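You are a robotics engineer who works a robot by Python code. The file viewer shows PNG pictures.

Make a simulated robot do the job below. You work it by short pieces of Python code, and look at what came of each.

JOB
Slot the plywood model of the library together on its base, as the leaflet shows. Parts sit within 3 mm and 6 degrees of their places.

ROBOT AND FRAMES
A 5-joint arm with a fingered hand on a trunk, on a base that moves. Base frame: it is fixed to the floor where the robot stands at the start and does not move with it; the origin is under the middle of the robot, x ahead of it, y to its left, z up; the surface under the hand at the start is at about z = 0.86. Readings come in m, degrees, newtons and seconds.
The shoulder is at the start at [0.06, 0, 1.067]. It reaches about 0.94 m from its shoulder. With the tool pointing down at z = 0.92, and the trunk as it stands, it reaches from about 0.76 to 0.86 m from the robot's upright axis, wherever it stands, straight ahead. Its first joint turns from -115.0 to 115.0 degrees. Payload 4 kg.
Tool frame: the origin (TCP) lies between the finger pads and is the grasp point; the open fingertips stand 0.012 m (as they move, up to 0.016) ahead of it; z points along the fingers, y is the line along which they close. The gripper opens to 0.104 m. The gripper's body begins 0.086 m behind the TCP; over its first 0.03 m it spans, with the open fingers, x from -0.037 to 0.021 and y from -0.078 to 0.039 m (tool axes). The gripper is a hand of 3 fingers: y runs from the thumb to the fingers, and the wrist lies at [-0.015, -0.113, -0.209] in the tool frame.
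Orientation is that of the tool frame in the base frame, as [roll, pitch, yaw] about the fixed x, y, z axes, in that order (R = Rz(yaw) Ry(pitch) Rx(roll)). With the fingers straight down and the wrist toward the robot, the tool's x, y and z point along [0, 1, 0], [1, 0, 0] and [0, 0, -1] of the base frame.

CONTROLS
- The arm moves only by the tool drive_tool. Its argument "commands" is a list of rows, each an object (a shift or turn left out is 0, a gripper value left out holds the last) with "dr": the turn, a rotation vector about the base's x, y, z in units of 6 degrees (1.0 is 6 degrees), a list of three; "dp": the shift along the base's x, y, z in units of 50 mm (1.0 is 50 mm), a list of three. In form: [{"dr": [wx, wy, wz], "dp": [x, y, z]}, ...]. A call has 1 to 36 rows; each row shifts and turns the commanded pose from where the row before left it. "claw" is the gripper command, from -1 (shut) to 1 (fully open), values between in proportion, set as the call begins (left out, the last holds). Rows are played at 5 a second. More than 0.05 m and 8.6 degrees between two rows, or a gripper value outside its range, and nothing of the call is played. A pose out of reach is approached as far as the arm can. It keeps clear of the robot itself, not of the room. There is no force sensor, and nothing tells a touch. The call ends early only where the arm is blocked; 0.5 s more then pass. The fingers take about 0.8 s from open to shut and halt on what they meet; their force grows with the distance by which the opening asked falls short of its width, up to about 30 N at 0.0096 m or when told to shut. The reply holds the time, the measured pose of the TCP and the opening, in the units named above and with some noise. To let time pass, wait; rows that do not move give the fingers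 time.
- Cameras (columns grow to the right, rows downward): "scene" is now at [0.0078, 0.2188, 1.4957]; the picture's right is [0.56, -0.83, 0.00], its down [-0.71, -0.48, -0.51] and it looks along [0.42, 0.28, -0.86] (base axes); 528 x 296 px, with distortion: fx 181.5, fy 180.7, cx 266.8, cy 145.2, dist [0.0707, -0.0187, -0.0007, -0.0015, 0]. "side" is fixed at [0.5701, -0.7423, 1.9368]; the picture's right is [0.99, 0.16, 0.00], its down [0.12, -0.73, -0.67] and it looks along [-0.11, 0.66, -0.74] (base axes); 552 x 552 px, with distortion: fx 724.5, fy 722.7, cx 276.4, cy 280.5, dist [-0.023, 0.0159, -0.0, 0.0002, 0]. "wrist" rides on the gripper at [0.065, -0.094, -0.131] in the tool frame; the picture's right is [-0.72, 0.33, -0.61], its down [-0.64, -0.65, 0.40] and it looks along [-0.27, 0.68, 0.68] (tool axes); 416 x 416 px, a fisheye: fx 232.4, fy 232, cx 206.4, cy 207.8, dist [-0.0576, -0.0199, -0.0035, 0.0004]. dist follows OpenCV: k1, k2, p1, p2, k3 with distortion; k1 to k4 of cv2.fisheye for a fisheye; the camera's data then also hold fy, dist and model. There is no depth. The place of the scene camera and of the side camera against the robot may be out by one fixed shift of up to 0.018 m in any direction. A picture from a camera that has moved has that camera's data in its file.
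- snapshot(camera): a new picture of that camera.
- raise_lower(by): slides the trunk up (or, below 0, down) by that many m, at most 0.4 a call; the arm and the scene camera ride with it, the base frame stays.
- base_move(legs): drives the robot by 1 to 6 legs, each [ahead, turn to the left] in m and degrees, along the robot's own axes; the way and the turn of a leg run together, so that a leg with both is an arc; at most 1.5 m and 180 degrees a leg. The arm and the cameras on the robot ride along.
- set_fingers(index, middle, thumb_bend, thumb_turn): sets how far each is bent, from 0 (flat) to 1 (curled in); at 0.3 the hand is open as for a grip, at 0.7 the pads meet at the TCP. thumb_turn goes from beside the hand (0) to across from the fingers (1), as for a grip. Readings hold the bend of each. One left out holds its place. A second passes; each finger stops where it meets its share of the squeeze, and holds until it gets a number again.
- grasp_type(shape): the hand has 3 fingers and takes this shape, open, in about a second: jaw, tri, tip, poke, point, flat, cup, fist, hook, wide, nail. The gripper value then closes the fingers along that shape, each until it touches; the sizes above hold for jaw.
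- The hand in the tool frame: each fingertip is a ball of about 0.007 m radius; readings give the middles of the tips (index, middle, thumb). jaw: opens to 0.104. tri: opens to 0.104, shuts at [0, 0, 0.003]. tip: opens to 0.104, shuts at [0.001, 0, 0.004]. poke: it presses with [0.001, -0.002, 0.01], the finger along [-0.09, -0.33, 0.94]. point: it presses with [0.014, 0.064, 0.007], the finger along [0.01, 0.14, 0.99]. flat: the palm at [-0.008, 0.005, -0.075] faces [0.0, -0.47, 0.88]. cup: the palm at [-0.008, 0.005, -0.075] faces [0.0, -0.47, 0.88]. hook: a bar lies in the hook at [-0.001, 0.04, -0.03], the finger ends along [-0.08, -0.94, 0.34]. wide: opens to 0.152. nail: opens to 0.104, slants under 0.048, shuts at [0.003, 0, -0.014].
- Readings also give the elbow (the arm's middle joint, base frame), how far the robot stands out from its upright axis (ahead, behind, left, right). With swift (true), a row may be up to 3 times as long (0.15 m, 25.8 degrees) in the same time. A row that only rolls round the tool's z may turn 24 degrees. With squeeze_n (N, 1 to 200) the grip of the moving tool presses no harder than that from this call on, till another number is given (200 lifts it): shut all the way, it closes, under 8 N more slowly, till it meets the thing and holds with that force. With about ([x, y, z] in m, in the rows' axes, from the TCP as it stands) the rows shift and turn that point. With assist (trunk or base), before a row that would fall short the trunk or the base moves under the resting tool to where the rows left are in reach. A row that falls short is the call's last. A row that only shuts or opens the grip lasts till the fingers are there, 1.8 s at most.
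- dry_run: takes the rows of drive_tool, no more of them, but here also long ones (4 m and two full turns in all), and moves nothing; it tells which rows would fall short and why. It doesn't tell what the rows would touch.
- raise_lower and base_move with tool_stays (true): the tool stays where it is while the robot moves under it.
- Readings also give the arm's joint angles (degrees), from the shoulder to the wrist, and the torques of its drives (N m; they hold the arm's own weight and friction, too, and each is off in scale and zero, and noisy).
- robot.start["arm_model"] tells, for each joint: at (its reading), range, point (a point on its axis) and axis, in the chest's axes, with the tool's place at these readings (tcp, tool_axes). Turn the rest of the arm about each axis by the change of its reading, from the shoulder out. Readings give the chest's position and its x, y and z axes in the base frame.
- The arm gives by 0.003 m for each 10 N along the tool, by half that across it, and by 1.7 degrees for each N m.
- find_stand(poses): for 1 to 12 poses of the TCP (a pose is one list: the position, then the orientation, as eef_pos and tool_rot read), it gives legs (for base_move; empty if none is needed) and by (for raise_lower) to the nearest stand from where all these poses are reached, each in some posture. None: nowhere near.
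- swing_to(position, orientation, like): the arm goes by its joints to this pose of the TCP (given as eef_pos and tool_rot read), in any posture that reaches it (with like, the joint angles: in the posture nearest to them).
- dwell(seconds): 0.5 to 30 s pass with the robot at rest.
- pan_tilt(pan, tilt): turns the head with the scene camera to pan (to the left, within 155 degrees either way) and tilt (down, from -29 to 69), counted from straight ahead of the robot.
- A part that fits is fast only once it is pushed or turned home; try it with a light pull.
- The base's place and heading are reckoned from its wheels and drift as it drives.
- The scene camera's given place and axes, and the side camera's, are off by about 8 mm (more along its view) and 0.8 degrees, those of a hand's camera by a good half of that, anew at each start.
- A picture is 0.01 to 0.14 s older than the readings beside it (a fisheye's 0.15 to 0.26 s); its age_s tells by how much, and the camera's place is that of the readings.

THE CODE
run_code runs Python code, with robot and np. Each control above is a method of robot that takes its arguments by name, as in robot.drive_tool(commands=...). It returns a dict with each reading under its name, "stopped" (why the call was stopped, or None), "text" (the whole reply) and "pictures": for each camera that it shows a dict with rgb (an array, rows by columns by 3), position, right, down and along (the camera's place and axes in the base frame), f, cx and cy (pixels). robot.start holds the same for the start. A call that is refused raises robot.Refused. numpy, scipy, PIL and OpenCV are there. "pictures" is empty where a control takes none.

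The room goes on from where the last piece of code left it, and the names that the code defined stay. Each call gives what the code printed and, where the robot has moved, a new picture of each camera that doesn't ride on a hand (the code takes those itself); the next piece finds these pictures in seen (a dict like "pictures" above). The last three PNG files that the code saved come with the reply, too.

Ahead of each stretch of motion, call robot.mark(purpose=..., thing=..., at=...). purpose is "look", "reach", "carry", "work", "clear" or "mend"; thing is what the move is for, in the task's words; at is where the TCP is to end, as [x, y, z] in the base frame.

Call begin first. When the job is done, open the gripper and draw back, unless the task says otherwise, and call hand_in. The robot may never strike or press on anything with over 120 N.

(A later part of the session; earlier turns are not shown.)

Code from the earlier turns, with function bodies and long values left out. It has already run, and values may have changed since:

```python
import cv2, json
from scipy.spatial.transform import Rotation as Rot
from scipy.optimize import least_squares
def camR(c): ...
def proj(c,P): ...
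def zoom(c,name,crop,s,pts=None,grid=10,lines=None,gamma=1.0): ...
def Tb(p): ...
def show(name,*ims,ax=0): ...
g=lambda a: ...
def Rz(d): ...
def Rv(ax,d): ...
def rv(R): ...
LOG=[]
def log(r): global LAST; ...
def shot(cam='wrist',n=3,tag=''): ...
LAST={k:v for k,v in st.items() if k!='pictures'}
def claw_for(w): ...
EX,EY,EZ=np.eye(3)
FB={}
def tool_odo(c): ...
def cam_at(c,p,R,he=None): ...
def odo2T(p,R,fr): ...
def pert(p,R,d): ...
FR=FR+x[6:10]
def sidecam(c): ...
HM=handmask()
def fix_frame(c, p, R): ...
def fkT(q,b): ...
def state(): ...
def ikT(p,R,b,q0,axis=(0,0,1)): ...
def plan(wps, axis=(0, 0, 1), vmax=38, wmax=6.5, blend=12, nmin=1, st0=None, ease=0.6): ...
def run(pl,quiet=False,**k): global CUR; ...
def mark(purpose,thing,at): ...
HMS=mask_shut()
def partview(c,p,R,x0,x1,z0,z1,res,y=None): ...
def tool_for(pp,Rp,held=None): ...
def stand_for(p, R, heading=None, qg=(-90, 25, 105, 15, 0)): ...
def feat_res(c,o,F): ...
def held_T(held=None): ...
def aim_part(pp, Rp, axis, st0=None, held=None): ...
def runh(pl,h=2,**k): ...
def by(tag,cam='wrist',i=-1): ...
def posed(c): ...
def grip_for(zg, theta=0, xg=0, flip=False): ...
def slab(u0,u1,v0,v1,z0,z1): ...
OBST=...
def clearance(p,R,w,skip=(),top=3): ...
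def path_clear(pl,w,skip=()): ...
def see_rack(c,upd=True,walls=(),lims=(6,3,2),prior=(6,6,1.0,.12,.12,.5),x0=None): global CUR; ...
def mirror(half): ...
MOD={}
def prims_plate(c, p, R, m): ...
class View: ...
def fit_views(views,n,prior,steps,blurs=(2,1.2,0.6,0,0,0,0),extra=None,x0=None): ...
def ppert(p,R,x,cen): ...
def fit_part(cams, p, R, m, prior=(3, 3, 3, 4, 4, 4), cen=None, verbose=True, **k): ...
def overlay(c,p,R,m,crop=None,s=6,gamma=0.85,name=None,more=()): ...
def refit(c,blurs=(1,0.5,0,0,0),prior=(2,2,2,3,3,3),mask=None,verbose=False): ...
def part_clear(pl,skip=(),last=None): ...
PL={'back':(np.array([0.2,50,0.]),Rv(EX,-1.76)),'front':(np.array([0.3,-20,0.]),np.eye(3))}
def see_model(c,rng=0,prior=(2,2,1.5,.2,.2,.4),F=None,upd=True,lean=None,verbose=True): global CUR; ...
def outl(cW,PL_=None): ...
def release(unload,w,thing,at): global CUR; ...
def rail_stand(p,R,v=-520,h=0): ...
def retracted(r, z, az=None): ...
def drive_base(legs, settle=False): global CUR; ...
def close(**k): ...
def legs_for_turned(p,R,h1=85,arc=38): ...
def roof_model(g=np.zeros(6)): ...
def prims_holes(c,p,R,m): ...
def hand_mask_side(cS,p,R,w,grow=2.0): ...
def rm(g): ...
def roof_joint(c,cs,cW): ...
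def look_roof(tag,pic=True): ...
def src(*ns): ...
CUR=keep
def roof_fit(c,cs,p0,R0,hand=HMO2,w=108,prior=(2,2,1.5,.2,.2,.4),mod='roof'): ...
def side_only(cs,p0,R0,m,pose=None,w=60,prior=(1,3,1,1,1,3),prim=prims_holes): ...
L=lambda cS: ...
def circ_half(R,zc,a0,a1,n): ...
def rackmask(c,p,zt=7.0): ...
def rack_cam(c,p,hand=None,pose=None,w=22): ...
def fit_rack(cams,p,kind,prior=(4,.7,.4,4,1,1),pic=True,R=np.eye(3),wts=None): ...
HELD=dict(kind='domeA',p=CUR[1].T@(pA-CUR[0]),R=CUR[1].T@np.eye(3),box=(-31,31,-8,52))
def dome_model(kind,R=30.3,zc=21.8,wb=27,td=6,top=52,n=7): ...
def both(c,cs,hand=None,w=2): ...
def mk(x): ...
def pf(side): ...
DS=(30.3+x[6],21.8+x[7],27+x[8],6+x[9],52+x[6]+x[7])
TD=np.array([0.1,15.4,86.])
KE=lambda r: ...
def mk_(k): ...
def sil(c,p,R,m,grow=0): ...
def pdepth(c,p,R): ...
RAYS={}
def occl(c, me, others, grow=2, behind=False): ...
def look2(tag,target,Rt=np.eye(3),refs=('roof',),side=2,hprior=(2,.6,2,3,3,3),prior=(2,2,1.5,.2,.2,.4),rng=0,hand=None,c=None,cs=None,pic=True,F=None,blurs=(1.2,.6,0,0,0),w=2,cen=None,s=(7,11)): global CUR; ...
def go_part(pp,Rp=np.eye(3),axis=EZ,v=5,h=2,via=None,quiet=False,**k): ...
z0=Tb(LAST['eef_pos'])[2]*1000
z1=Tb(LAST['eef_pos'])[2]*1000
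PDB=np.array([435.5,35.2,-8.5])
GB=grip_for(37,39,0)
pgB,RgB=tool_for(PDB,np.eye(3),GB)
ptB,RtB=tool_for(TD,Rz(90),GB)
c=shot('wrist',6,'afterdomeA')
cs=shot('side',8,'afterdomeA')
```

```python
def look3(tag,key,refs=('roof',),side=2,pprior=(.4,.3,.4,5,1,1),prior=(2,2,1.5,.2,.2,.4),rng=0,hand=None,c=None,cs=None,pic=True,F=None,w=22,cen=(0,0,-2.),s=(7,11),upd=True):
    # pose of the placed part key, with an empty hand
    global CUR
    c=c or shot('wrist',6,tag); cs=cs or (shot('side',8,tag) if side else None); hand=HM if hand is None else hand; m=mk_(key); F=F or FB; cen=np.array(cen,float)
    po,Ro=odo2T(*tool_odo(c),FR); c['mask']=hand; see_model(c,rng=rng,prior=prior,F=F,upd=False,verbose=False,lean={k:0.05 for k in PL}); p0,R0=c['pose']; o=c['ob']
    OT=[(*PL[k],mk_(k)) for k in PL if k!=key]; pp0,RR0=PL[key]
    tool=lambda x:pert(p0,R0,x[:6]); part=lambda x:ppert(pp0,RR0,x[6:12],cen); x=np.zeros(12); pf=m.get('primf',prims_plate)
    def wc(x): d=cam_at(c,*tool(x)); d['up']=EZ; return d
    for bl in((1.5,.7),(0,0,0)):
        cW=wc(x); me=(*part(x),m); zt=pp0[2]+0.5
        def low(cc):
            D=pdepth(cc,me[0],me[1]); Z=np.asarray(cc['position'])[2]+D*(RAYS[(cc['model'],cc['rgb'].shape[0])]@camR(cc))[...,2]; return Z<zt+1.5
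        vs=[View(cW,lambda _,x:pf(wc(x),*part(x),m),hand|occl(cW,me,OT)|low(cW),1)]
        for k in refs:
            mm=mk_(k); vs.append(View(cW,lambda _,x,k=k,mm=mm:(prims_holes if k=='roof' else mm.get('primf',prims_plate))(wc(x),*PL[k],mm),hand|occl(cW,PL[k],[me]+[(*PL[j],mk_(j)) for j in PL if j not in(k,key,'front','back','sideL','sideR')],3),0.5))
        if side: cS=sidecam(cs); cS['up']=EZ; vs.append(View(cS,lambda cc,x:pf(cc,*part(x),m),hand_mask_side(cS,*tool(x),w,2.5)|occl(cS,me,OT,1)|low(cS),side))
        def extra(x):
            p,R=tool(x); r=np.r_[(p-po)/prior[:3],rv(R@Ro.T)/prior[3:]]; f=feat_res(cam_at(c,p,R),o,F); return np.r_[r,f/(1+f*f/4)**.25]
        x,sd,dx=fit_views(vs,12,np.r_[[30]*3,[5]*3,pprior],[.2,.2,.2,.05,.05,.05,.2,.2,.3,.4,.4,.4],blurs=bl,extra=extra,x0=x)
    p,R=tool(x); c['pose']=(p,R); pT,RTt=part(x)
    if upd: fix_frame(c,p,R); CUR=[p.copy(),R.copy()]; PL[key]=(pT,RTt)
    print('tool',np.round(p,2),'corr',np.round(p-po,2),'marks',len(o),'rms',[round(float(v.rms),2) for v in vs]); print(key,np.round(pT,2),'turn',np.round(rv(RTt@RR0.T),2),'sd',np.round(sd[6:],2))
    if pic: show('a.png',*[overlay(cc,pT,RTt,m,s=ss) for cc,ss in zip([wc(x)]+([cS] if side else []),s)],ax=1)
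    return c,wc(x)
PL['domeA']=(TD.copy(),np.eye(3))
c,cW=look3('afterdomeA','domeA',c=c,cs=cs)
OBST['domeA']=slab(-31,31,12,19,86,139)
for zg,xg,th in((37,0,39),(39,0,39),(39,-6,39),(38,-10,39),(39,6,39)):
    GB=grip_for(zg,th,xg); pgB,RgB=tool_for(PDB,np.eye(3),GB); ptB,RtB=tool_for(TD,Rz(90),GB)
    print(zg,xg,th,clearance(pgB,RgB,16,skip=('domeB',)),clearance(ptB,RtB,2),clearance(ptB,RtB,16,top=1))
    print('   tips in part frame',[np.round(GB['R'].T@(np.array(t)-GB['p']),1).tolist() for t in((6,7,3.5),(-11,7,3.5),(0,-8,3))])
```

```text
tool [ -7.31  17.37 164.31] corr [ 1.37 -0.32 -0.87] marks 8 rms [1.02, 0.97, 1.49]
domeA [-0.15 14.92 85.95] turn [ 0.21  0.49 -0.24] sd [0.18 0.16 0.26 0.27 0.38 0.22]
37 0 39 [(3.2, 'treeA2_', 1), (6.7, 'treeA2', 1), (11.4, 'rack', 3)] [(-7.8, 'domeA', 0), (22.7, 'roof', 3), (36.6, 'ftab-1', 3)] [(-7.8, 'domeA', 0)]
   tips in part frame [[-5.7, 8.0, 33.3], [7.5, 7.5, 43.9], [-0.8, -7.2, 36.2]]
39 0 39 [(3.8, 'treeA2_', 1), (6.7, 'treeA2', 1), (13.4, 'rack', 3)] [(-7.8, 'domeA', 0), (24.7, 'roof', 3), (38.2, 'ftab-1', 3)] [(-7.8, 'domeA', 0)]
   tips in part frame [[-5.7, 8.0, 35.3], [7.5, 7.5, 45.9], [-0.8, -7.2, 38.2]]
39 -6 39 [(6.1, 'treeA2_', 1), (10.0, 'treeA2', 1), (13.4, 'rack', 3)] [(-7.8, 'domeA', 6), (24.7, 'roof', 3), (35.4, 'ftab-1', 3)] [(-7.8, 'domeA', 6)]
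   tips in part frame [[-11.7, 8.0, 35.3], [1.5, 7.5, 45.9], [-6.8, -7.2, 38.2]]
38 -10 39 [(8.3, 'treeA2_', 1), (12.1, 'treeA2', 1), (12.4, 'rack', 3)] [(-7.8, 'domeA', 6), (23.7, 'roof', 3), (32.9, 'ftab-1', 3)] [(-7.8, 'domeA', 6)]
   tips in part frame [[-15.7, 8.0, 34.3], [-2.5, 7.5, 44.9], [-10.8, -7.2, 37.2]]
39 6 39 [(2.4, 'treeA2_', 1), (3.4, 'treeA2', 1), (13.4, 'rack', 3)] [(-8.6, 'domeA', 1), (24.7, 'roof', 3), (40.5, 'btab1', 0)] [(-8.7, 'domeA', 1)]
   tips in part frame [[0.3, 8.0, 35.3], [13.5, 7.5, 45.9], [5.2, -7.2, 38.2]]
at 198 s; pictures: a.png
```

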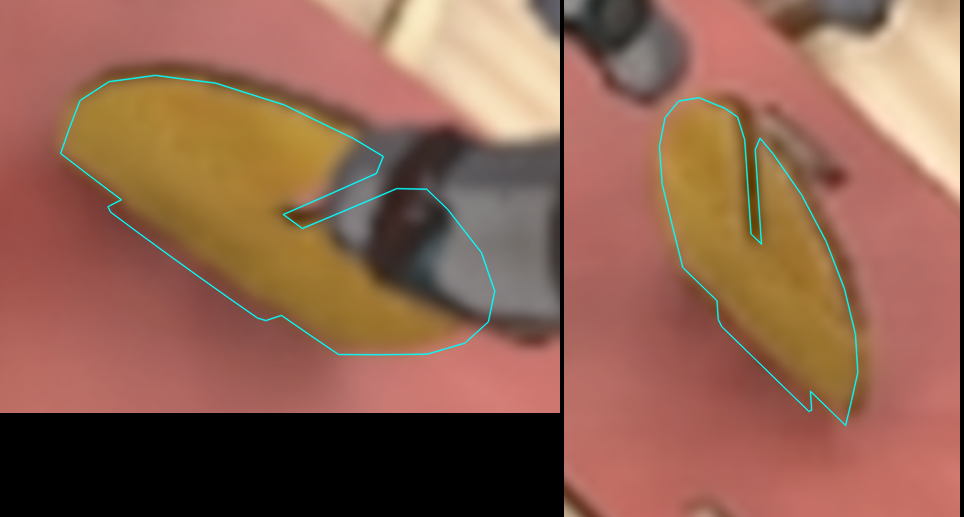

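```python
def safe(pl,w,skip=(),lim=1.5):
    cl=path_clear(pl,w,skip); print('clear',cl,'left %.2f'%pl['left'],'rows',len(pl['rows'])); assert cl[0][0]>lim,cl; return pl
GB=grip_for(31,39,-21); pgB,RgB=tool_for(PDB,np.eye(3),GB); ptB,RtB=tool_for(TD,Rz(90),GB)
print(pgB,clearance(pgB,RgB,18,skip=('domeB',)),clearance(ptB,RtB,2),clearance(ptB,RtB,16,top=1))
d,qg,left,b1=stand_for(pgB,RgB,qg=(-45,50,60,10,-46)); print(d,qg,left,b1)
st=(state()[0],b1)
pre=pgB+[-22,0,52]
p0=fkT(*st)[0]
pl=plan([(p0+[120,0,8],None),(pre+[-40,0,50],RgB),(pre,RgB,22)],st0=st,blend=40,vmax=42); safe(pl,18)
print([np.round(p) for p,R in pl['poses']])
```

```text
[411.49743653  35.71781546  24.64627112] [(5.5, 'rack', 3), (11.3, 'treeA2__', 1), (14.0, 'treeA2_', 1)] [(1.7, 'domeA', 6), (16.7, 'roof', 3), (23.9, 'ftab-1', 3)] [(1.9, 'domeA', 6)]
-25.416981107619637 [-54.95424422  39.79407753 100.54455507 -15.78408824 -49.70384615] -0.0001834561092743732 [ -56.51410551 -502.00993945   -0.64969824  198.66067435]
clear [(15.4, 'domeA', 0), (16.8, 'domeA', 0)] left 1.55 rows 16
[array([-33.,  18., 164.]), array([-17.,  18., 165.]), array([  6.,  18., 167.]), array([ 34.,  18., 169.]), array([ 66.,  18., 170.]), array([101.,  19., 169.]), array([139.,  21., 163.]), array([179.,  24., 156.]), array([219.,  27., 149.]), array([260.,  30., 142.]), array([300.,  32., 135.]), array([336.,  35., 127.]), array([356.,  36., 115.]), array([368.,  36., 104.]), array([377.,  36.,  92.]), array([384.,  36.,  83.]), array([389.,  36.,  77.])]
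at 198 s; pictures: none, as the robot has not moved
```

```python
mark('reach','dome half with the slot from the bottom',pgB)
q,b=state(); print('left at the grip',ikT(pgB,RgB,b,qg)[1])
pre=pgB+[-14,0,48]
pl=plan([(CUR[0]+[120,0,8],None),(pre+[-40,0,50],RgB),(pre,RgB,22)],blend=40,vmax=42); safe(pl,18)
runh(pl,2,claw=claw_for(0.018))
c=shot('wrist',6,'overdomeB'); cs=shot('side',6,'overdomeB'); c['mask']=HM
cW=see_rack(c)
cams=[rack_cam(c,PDB),rack_cam(by('overback'),PDB,HM),rack_cam(by('overside2'),PDB,HM),rack_cam(by('roofdone','side'),PDB)]
pB,RB=fit_rack(cams,PDB,'domeB',prior=(4,.7,1,4,1,1))
pB1,RB1=fit_rack(cams[:1],pB,'domeB',prior=(4,.3,.2,.3,.3,.3),pic=False,R=RB)
zoom(c,'b.png',(0,0,416,416),2,grid=0);
```

```text
left at the grip 1.8039948444153806
clear [(15.6, 'domeA', 0), (16.9, 'domeA', 0)] left 2.82 rows 16
aim [397.5  35.7  72.6] left 2.82 rows 18
t 201.2 eef [399.1  36.5  72.5] [173.3, 39.8, 135.1] open 0.0187 q [-58.0, 31.9, 104.9, -13.1, -50.2] tq [-0.34, -22.42, -7.16, -0.8, 0.06] base [-0.072, -0.046, -46.5] chestz 1.0661
seen [398.8  39.   72.4] turn [  6.54 -39.65   2.62] corr [-0.09  2.49 -0.43 -0.05 -0.   -0.38] sd [6.  0.2 0.3] [('g0', 15), ('g1', 29), ('g2', 62), ('g3', 90), ('B', 4)] []
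domeB [435.74  31.57  -8.1 ] turn [-3.11 -0.1   0.55] sd [0.14 0.17 0.17 0.33 0.53 0.22] [1.25, 0.85, 0.93, 1.15]
domeB [436.6   31.54  -8.15] turn [-3.07 -0.05  0.79] sd [0.36 0.23 0.17 0.27 0.28 0.19] [1.01]
at 201 s; pictures: scene, side, a.png, b.png
```

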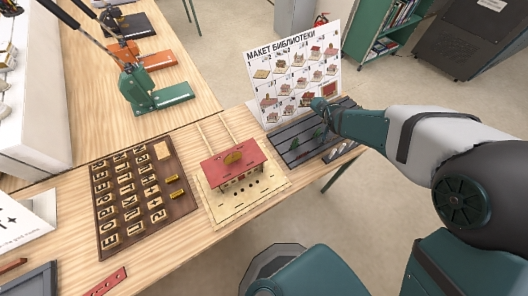

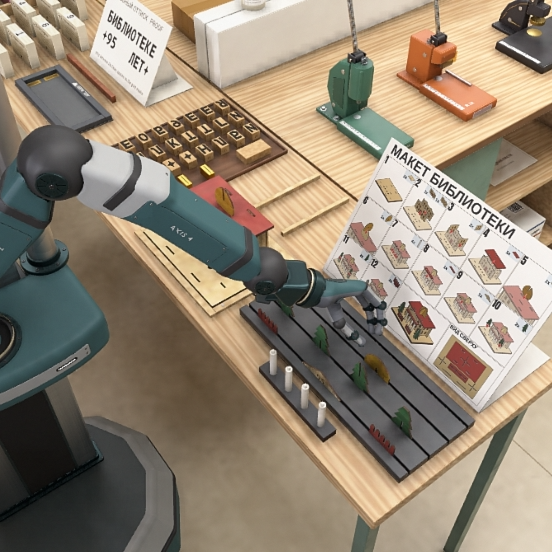

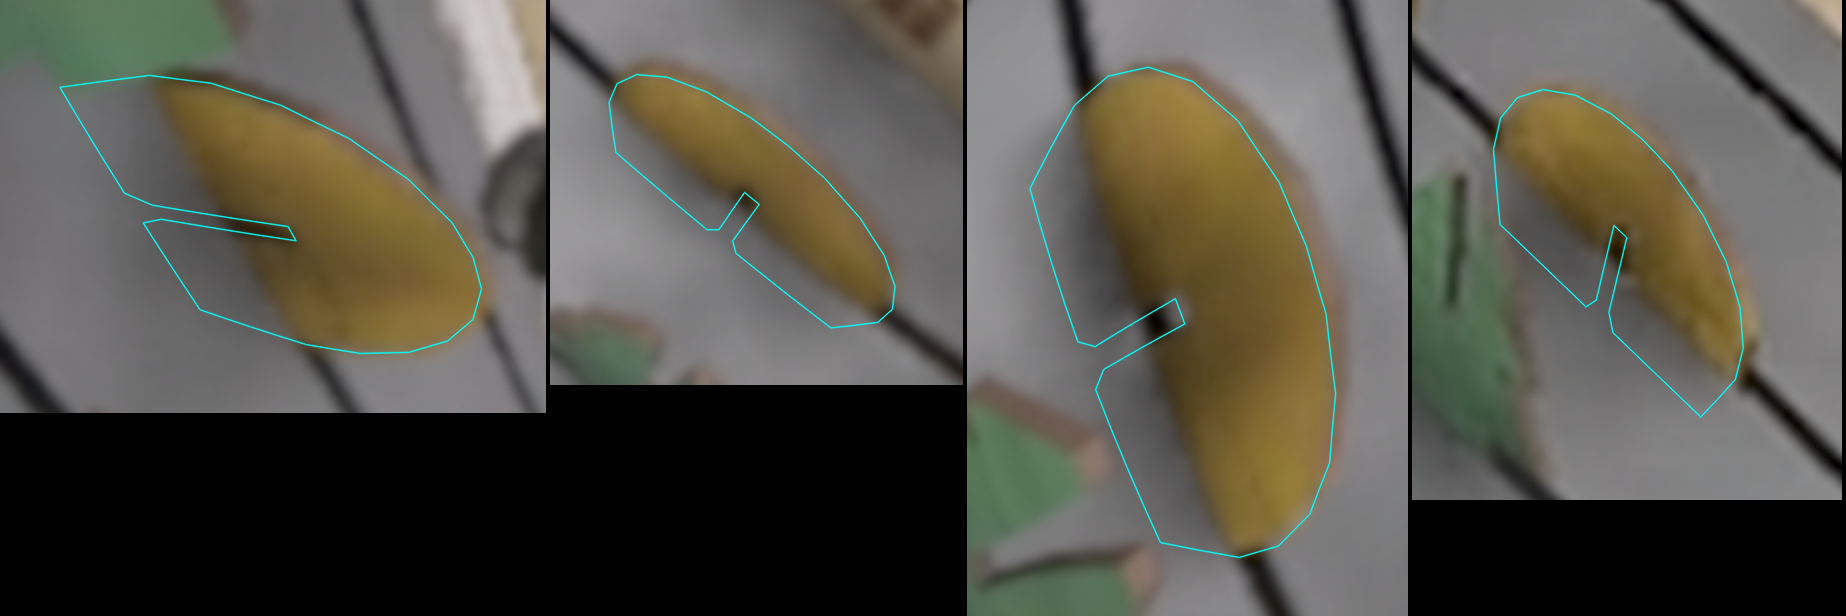

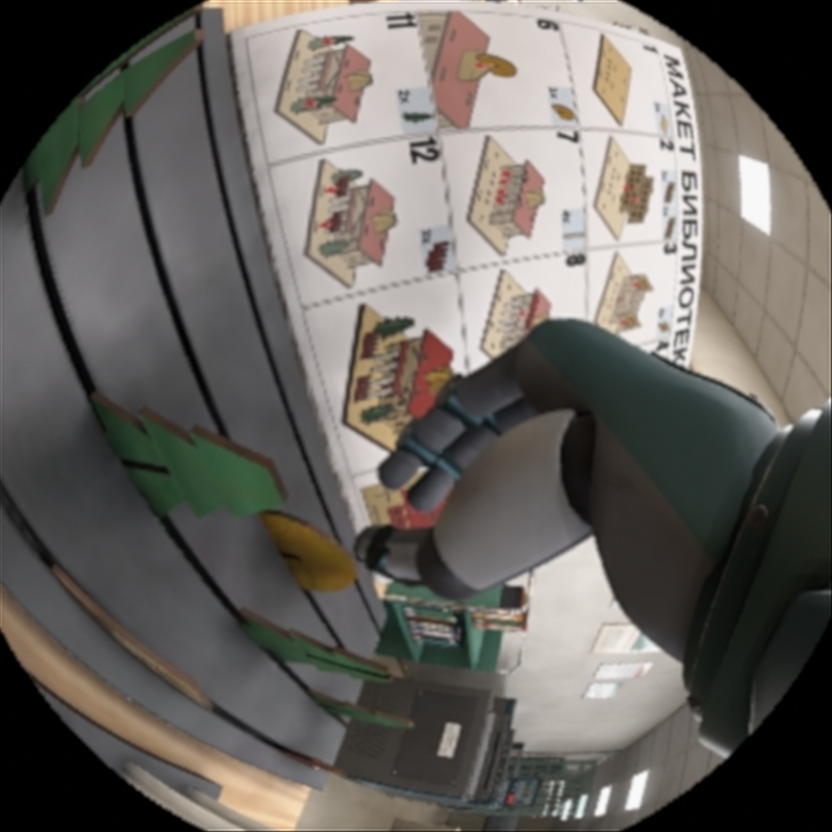

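```python
pB=np.array([436.4,34.4,-8.3]); pgB,RgB=tool_for(pB,np.eye(3),GB)
pl=plan([(pgB+[-3,0,22],RgB,16),(pgB,RgB,12)]); safe(pl,18,skip=('domeB',)); run(pl)
close()
HELD=dict(kind='domeB',p=CUR[1].T@(pB-CUR[0]),R=CUR[1].T@np.eye(3),box=(-31,31,0,52)); OBST.pop('domeB')
mark('carry','dome half with the slot from the bottom',ptB)
p1,R1=retracted(540,200); print(p1)
pl=plan([(CUR[0]+[0,0,22],None,12),(CUR[0]+[0,0,95],None,30),(p1,R1)],blend=30); print(part_clear(pl,skip=('rack','table'))); safe(pl,2); runh(pl,2)
c=shot('wrist',6,'liftdomeB'); cs=shot('side',6,'liftdomeB')
c['pose']=tuple(CUR); c2,v=refit(c,blurs=(2,1.2,.6,0,0,0),prior=(3,.7,3,4,5,4))
show('a.png',overlay(c2,HELD['p'],HELD['R'],MOD['domeB'],s=8),g(partview(c2,HELD['p'],HELD['R'],-45,45,-15,65,0.1)),ax=1)
```

```text
clear [(5.7, 'rack', 3), (11.8, 'rack', 3)] left 1.04 rows 5
aim [412.4  34.9  24.8] left 1.04 rows 5
t 202.7 eef [411.4  35.4  24. ] [174.0, 38.7, 134.1] open 0.0187 q [-56.8, 37.9, 103.6, -16.9, -49.6] tq [-0.31, -23.64, -6.31, -0.73, 0.06] base [-0.072, -0.046, -46.5] chestz 1.0661
grip 0.0004 [[0.0065, 0.0053, 0.0027], [-0.0099, 0.0055, 0.0042], [0.001, -0.0078, 0.0027]]
[343.01752526 -65.4325469  200.        ]
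[(37.6, 'treeA2'), (40.3, 'treeA2')]
clear [(9.9, 'rack', 3), (17.2, 'rack', 3)] left 0.00 rows 11
aim [343.  -65.4 200. ] left 0.00 rows 13
t 206.9 eef [341.4 -65.4 199.7] [173.9, 38.9, 134.0] open 0.0004 q [-56.8, 2.6, 122.2, -0.2, -49.6] tq [0.16, -11.82, -8.7, -0.65, 0.09] base [-0.072, -0.046, -46.5] chestz 1.0661
in hand [-0.91 -3.53 43.47] moved [ 4.1   1.27 -0.2 ] [ 2.42  0.3  -3.96] rms 1.05
at 207 s; pictures: scene, side, a.png
```

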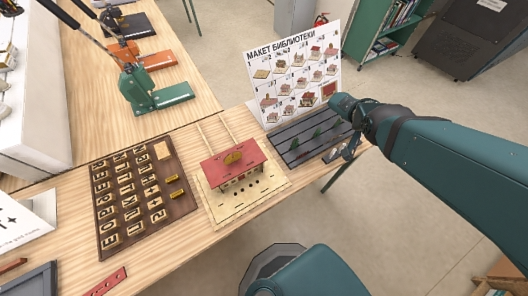

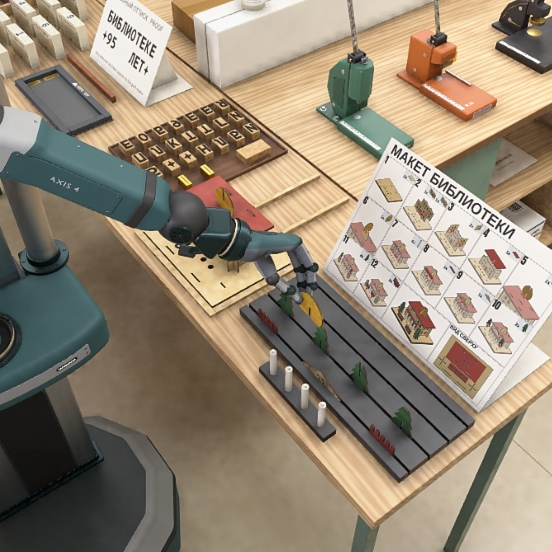

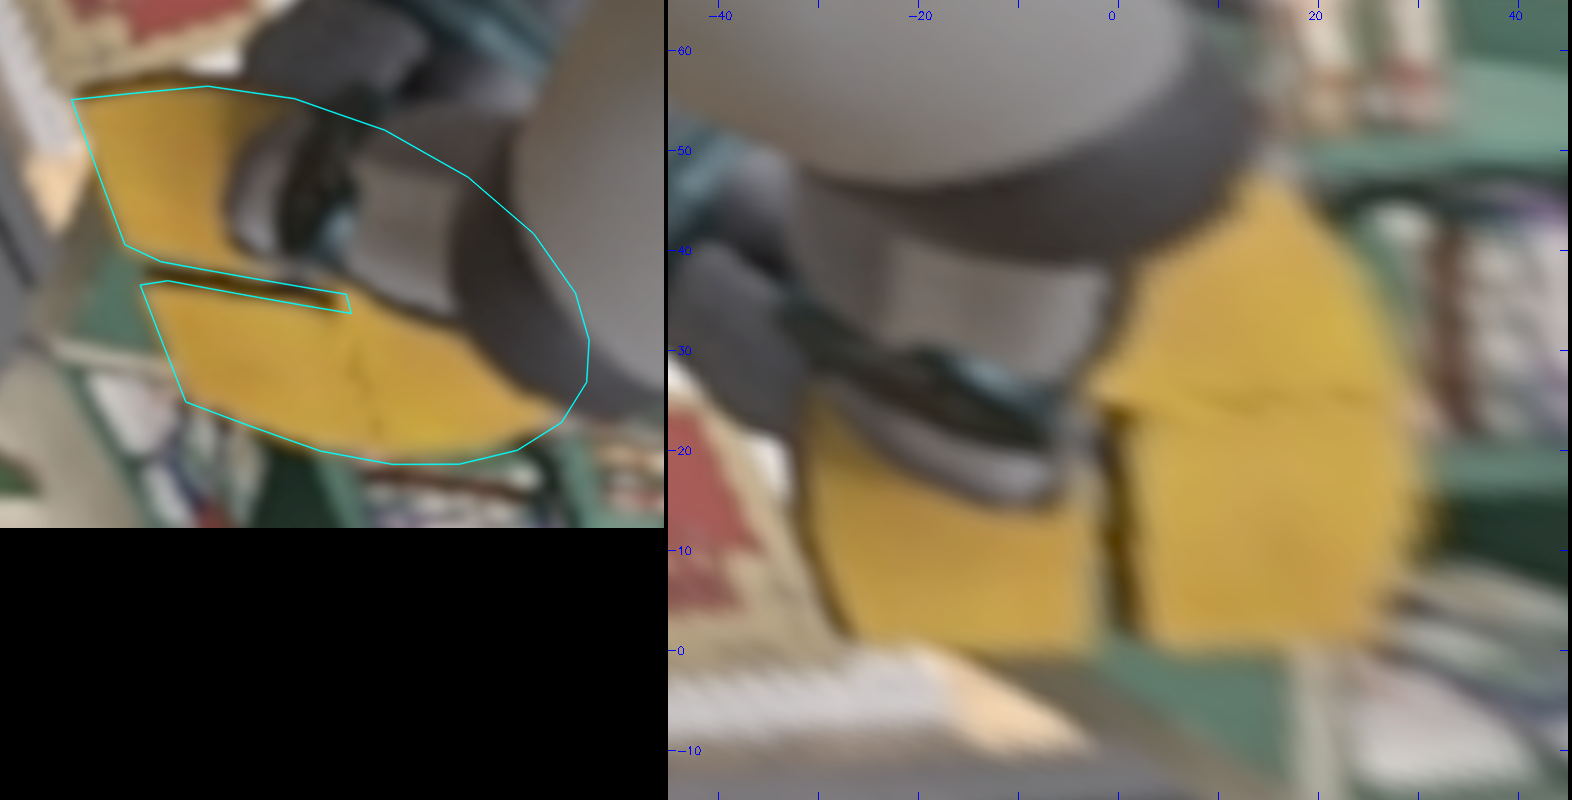

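```python
cW,cS=both(c,cs); pT,RTt=held_T(); cen=np.array([-22,0,30.])
def dome_model(kind,R=30.3,zc=21.8,wb=27,td=6,top=52,n=7,sl=26):
    a0=np.degrees(np.arcsin(np.clip((8-zc)/R,-1,1))); arc=circ_half(R,zc,a0,76,n)
    if kind=='domeA': return dict(poly=mirror([(14,-td),(15,-td+1),(15,0),(wb,0)]+arc+[(3.5,top),(1.65,top-4),(1.65,sl)]),t=2.8)
    return dict(poly=mirror([(1.65,sl),(1.65,4),(3.5,0),(wb,0)]+arc+[(0,top)]),t=2.8)
def mk(x): return dome_model('domeB',DS[0]+x[6],DS[1]+x[7],DS[2]+x[8],6,DS[4]+x[6]+x[7],sl=26+x[9])
def pf(side): return lambda c,x:prims_plate(c,*ppert(pT+(x[10:13] if side else 0),RTt,x,cen),mk(x))
vs=[View(cW,pf(0),cW['mask'],1),View(cS,pf(1),cS['mask'],3)]
x,sd,dx=fit_views(vs,13,[3,.6,3,4,5,4,.5,.5,1,2,2,2,1],[.2,.2,.3,.4,.4,.4,.3,.3,.3,.3,.3,.3,.3],blurs=(2,2,1.2,.6,0,0,0,0)); print(np.round(x,2),np.round(sd,2))
pp,RR=ppert(pT,RTt,x,cen); print(pp,rv(RR))
hp,hR=CUR[1].T@(pp-CUR[0]),CUR[1].T@RR
print('tips in part frame',[np.round(hR.T@(np.array(t)*1000-hp),1).tolist() for t in LAST['fingertips']])
show('a.png',overlay(cW,pp,RR,mk(x),s=8),overlay(cS,pp+x[10:13],RR,mk(x),s=13),zoom(cs,None,(280,270,335,335),10,grid=0),ax=1)
```

```text
[-0.18 -0.45  0.38 -0.65  0.35  1.27  0.4  -0.99 -0.01 -1.42 -4.62 -2.75
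  0.82] [0.16 0.13 0.18 0.17 0.25 0.15 0.09 0.27 0.24 0.36 0.44 0.24 0.48]
[370.73786281 -64.97005735 166.88734964] [ 1.78363295  0.64840013 -2.68732314]
tips in part frame [[-31.1, 4.4, 27.3], [-18.8, 5.2, 35.5], [-27.2, -6.2, 29.6]]
at 207 s; pictures: a.png
```

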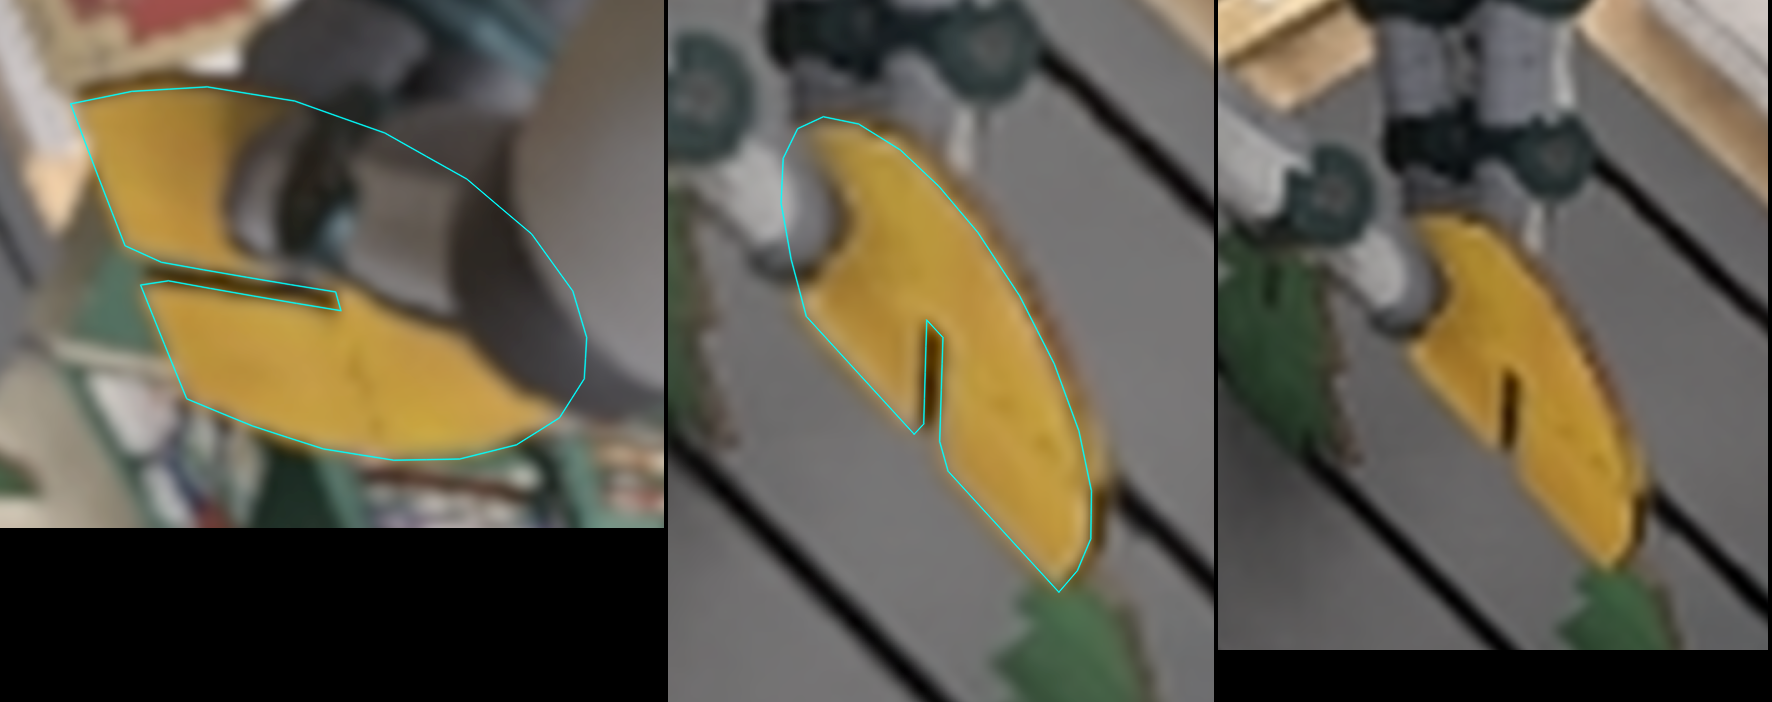

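```python
MOD['domeB']=mk(x); HELD.update(p=hp,R=hR)
r=log(robot.dwell(seconds=1.0)); print(r['fingertips'])
c1=shot('wrist',6,'liftdomeB2'); c1['pose']=tuple(CUR)
c0=by('liftdomeB'); refit(c0,prior=(1,.3,1,2,2,2)); h0=dict(HELD); refit(c1,prior=(1,.3,1,2,2,2))
d=np.clip(128+4*(c1['rgb'].astype(float)-c0['rgb']),0,255).astype(np.uint8)
show('a.png',zoom(c1,None,(140,225,240,310),7,grid=0),zoom(d,None,(140,225,240,310),7,grid=0),ax=1)
ptB,RtB=tool_for(TD,Rz(90)); print(legs_for_turned(ptB,RtB))
```

```text
[[0.0056, 0.0051, 0.0029], [-0.0091, 0.0051, 0.0044], [0.0016, -0.0057, 0.0025]]
in hand [-1.19 -3.22 43.76] moved [ 0.74  0.65 -0.27] [ 1.72 -0.67 -0.43] rms 0.98
in hand [-0.81 -3.43 43.56] moved [-0.4  -0.24 -0.08] [-0.92  1.17  0.1 ] rms 0.95
([[np.float64(0.6081653102347637), 0], [0.038, np.float64(86.44283110759619)]], array([ 595.64264763, -490.5348707 ,   85.        ,  196.24466408]), (array([-61.65173289,  38.19239625,  83.66183228,   4.21268446,
       -52.62677883]), np.float64(-0.0009063090616544554), np.float64(5.888013832957936e-13)))
at 208 s; pictures: scene, side, a.png
```

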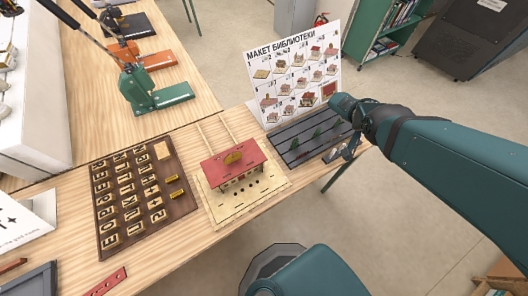

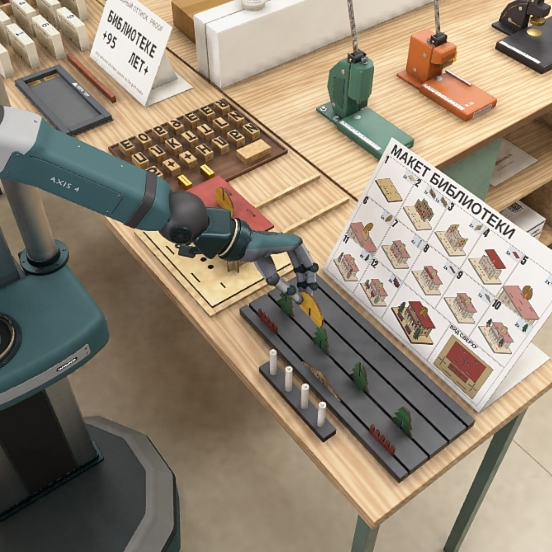

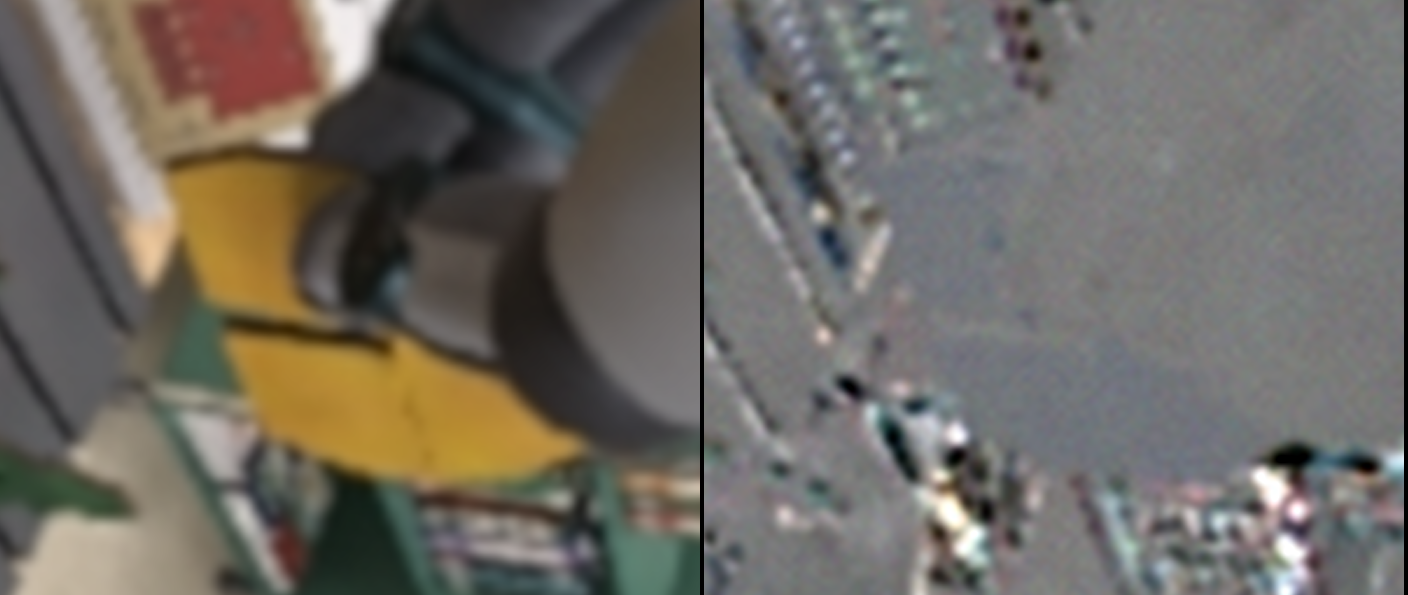

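```python
legs,b1,o=legs_for_turned(ptB,RtB)
mark('carry','dome half with the slot from the bottom',ptB)
drive_base(legs)
print(CUR[0],held_T()[0])
p,R,left=aim_part(TD+[0,0,52+22],Rz(90),EZ); print(left)
pl=plan([(CUR[0]*.45+p*.55+[0,0,12],None),(p,R,25)],blend=30); print(part_clear(pl)); safe(pl,2); runh(pl,2)
c=shot('wrist',6,'hoverdomeB'); cs=shot('side',8,'hoverdomeB')
cW=cam_at(c,*odo2T(*tool_odo(c),FR))
zoom(c,'a.png',(0,60,300,416),3,grid=0,lines=outl(cW,{k:PL[k] for k in('roof','domeA')}),pts=proj(cW,[np.r_[FB[k][0],0.][:3] for k in FB]));
```

```text
by legs [187.3 -83.3 200. ] by wheels [188.2 -82.2 199.7] heading diff -0.38
[187.77317676 -82.79656236 199.84378278] [188.78148322 -54.75807274 166.34193828]
-0.08195551728965224
[(21.0, 'domeA'), (22.7, 'domeA')]
clear [(46.8, 'domeA', 3), (49.9, 'domeA', 0)] left -0.00 rows 9
aim [  0.9 -13.3 192.9] left -0.00 rows 11
t 217.8 eef [  2.2 -12.5 192.5] [177.5, 40.0, -131.1] open 0.0004 q [-61.7, 33.4, 79.1, 13.7, -52.7] tq [-0.29, -25.04, -9.19, -0.79, 0.12] base [0.3756, -0.4897, 39.4] chestz 1.0667
at 218 s; pictures: scene, side, a.png
```

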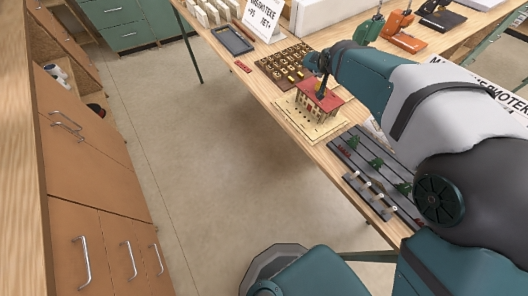

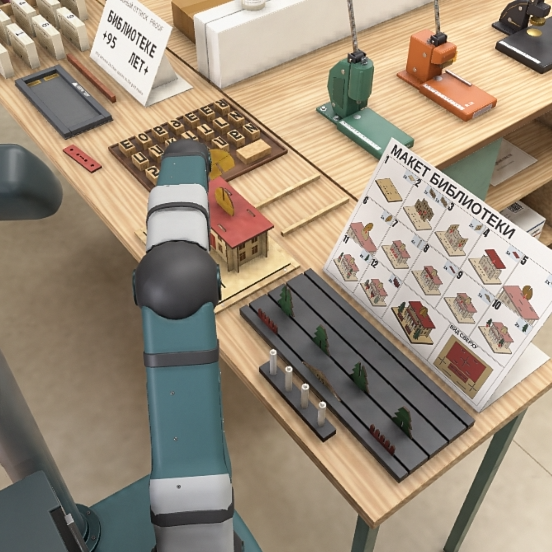

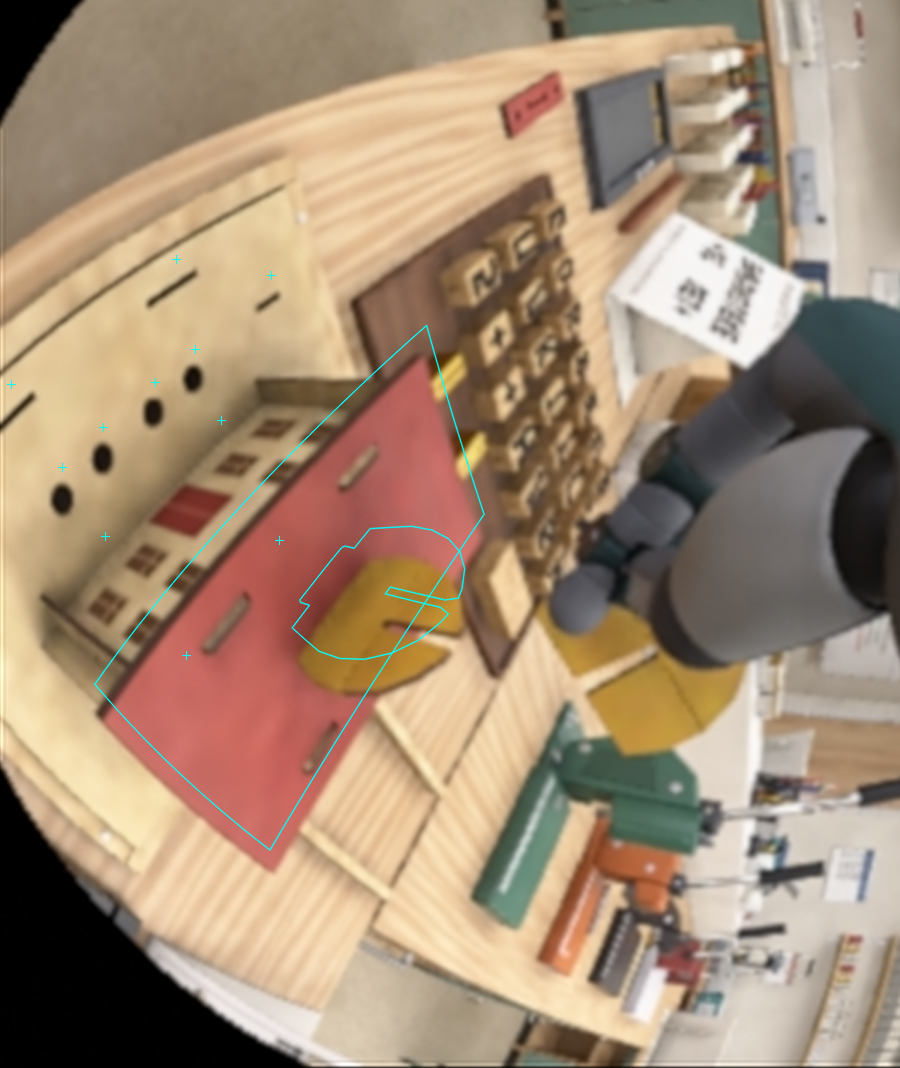

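```python
print(LOG[-2]['fingertips'],LOG[-2]['bend'],LAST['fingertips'],LAST['bend'])
show('a.png',zoom(c,None,(160,210,280,330),7,grid=10),zoom(cs,None,(185,130,255,220),9,grid=10),ax=1)
show('b.png',zoom(by('liftdomeB2'),None,(140,210,280,330),6,grid=10),zoom(c,None,(140,210,280,330),6,grid=10),ax=1)
```

```text
[[0.0042, -0.013, -0.0059], [-0.01, 0.0132, 0.0081], [-0.0079, 0.0091, -0.0052]] [0.77, 0.63, 0.79, 1.0] [[0.0042, -0.0121, -0.0049], [-0.0143, 0.0121, 0.0066], [-0.0048, 0.0087, -0.0046]] [0.77, 0.63, 0.79, 1.0]
at 218 s; pictures: a.png, b.png
```

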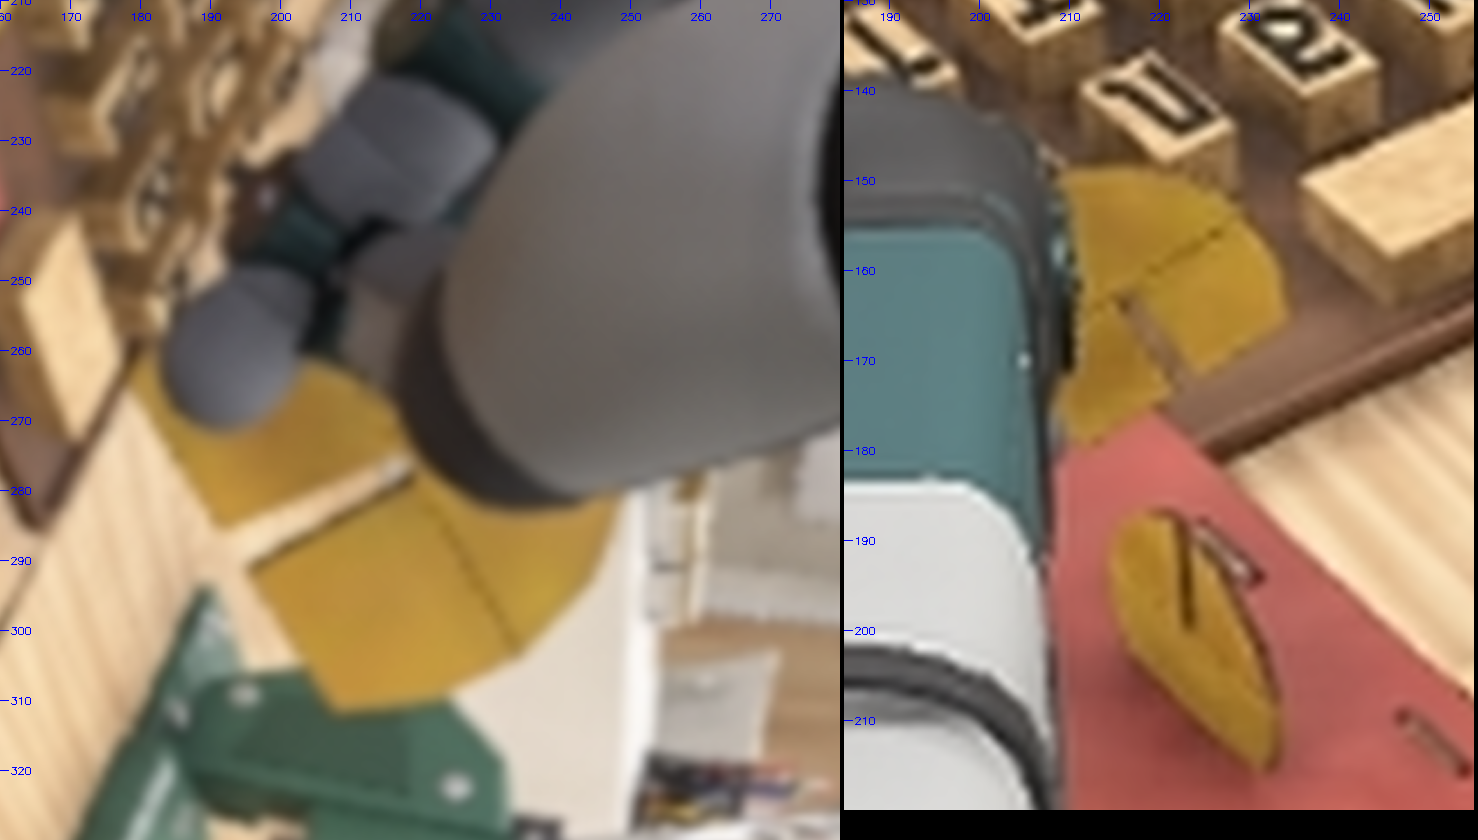

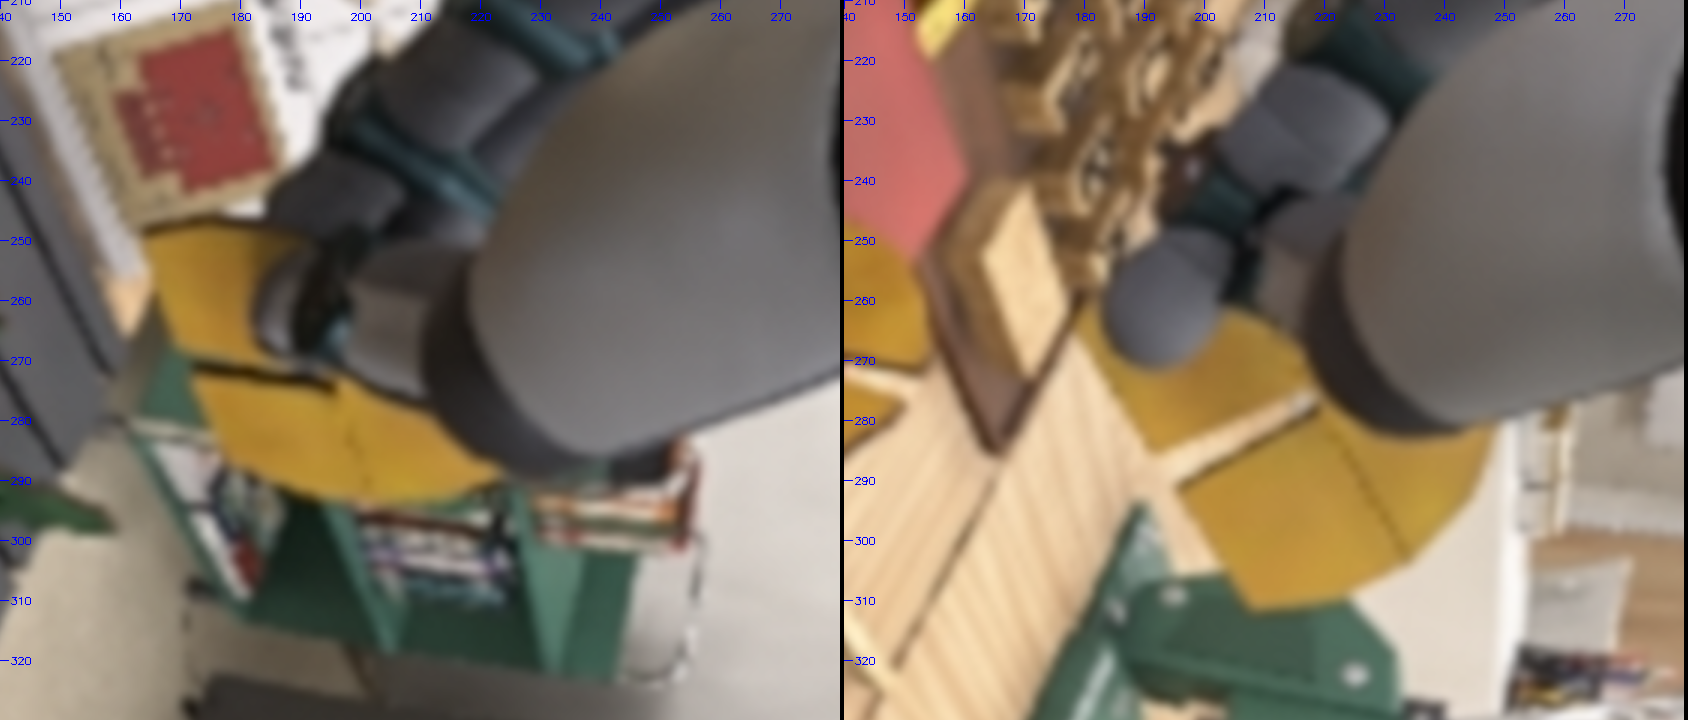

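```python
HX=np.zeros((416,416),np.uint8)
cv2.fillPoly(HX,[np.array([(181,258),(184,269),(192,274),(201,270),(205,261),(214,265),(216,274),(224,283),(234,286),(250,283),(300,270),(416,416),(416,150),(260,150),(215,200),(195,228),(190,246)],np.int32)],1); HX=HX>0
c['mask']=HX|HMS; cW=see_model(c,rng=16,prior=(12,12,1.5,.2,.2,1),lean={k:0.05 for k in PL}); cS=sidecam(cs)
Q=np.array([[26.1,0,0],[2.5,0,0],[-2.5,0,0],[0,0,24.6],[-26.1,0,0]])
uw=np.array([[208,311.5],[195.5,291],[192,285.5],[218,276.7],[178.5,261]]); us=np.array([[234.3,165.5],[223.7,172.5],[221.3,174],[216,163],[211,180]])
best=None
for a in(-60,-30,0,30,60):
  for b_ in(-40,0,40):
    pT,RTt=held_T(); R0=Rz(a)@Rv(EY,b_)@RTt
    def f(x): 
        R=Rot.from_rotvec(x[3:]).as_matrix()@R0; P=pT+x[:3]+Q@R.T; return np.r_[(proj(cW,P)-uw).ravel(),(proj(cS,P)-us).ravel()]
    s_=least_squares(f,np.zeros(6))
    if best is None or s_.cost<best[0]: best=(s_.cost,pT+s_.x[:3],Rot.from_rotvec(s_.x[3:]).as_matrix()@R0,s_.fun)
print(best[0],np.round(best[3],1)); pp,RR=best[1:3]; print(pp,np.round(RR,3),rv(RR@Rz(-90)))
cW['mask']=HX; cW['up']=EZ; cS['up']=EZ; m_=np.zeros((552,552),bool); m_[:,:212]=True; cS['mask']=m_
(pp,RR),vs=fit_part([cW,cS],pp,RR,MOD['domeB'],blurs=(1,.5,0,0,0)); print(pp,np.round(RR,3),rv(RR@Rz(-90)))
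hp,hR=CUR[1].T@(pp-CUR[0]),CUR[1].T@RR; print('in tool',hp,np.round(hR,3))
print('tips in part frame',[np.round(hR.T@(np.array(t)*1000-hp),1).tolist() for t in LAST['fingertips']])
show('a.png',overlay(cW,pp,RR,MOD['domeB'],s=8),overlay(cS,pp,RR,MOD['domeB'],s=13),ax=1)
```

```text
seen [ -5.34 -22.24 192.59] corr [-7.14 -9.91  0.36 -0.04 -0.01  0.4 ] sd [0.48 0.68 0.51] ['hiL', 'hoL', 'treeL', 'fenceL', 'hiR', 'hoR'] {'back': (0, 1.0), 'front': (4, 0.09), 'sideL': (0, 0.11), 'sideR': (0, -0.56)} rms 0.50
2.502429447146793 [-0.3  0.3 -0.8 -0.7 -0.1 -0.   0.8  0.2 -0.2  0.8 -0.3  0.1 -0.1 -0.5
  0.2 -0.7 -1.   0.3  0.2 -0.4]
[  5.24514553  12.37045549 184.35308099] [[ 0.383 -0.835 -0.395]
 [ 0.765  0.526 -0.371]
 [ 0.518 -0.16   0.84 ]] [ 28.14751473 -17.59724319 -28.77063865]
fit [-0.48  5.87 -2.08 -4.07 -2.84 -0.63] sd [0.12 0.37 0.18 0.76 0.37 0.56] last 2.36 rms [1.13, 1.14]
[  2.97497055  15.83559033 182.4518511 ] [[ 0.37  -0.8   -0.472]
 [ 0.741  0.561 -0.37 ]
 [ 0.561 -0.213  0.8  ]] [ 30.03811998 -22.11191803 -30.04589316]
in tool [-22.08830642 -12.76225964  31.16060044] [[-0.903 -0.341 -0.26 ]
 [-0.429  0.726  0.537]
 [ 0.005  0.597 -0.803]]
tips in part frame [[-24.2, -30.0, 22.5], [-17.8, 0.7, 31.0], [-25.0, -11.6, 35.7]]
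at 218 s; pictures: a.png
```

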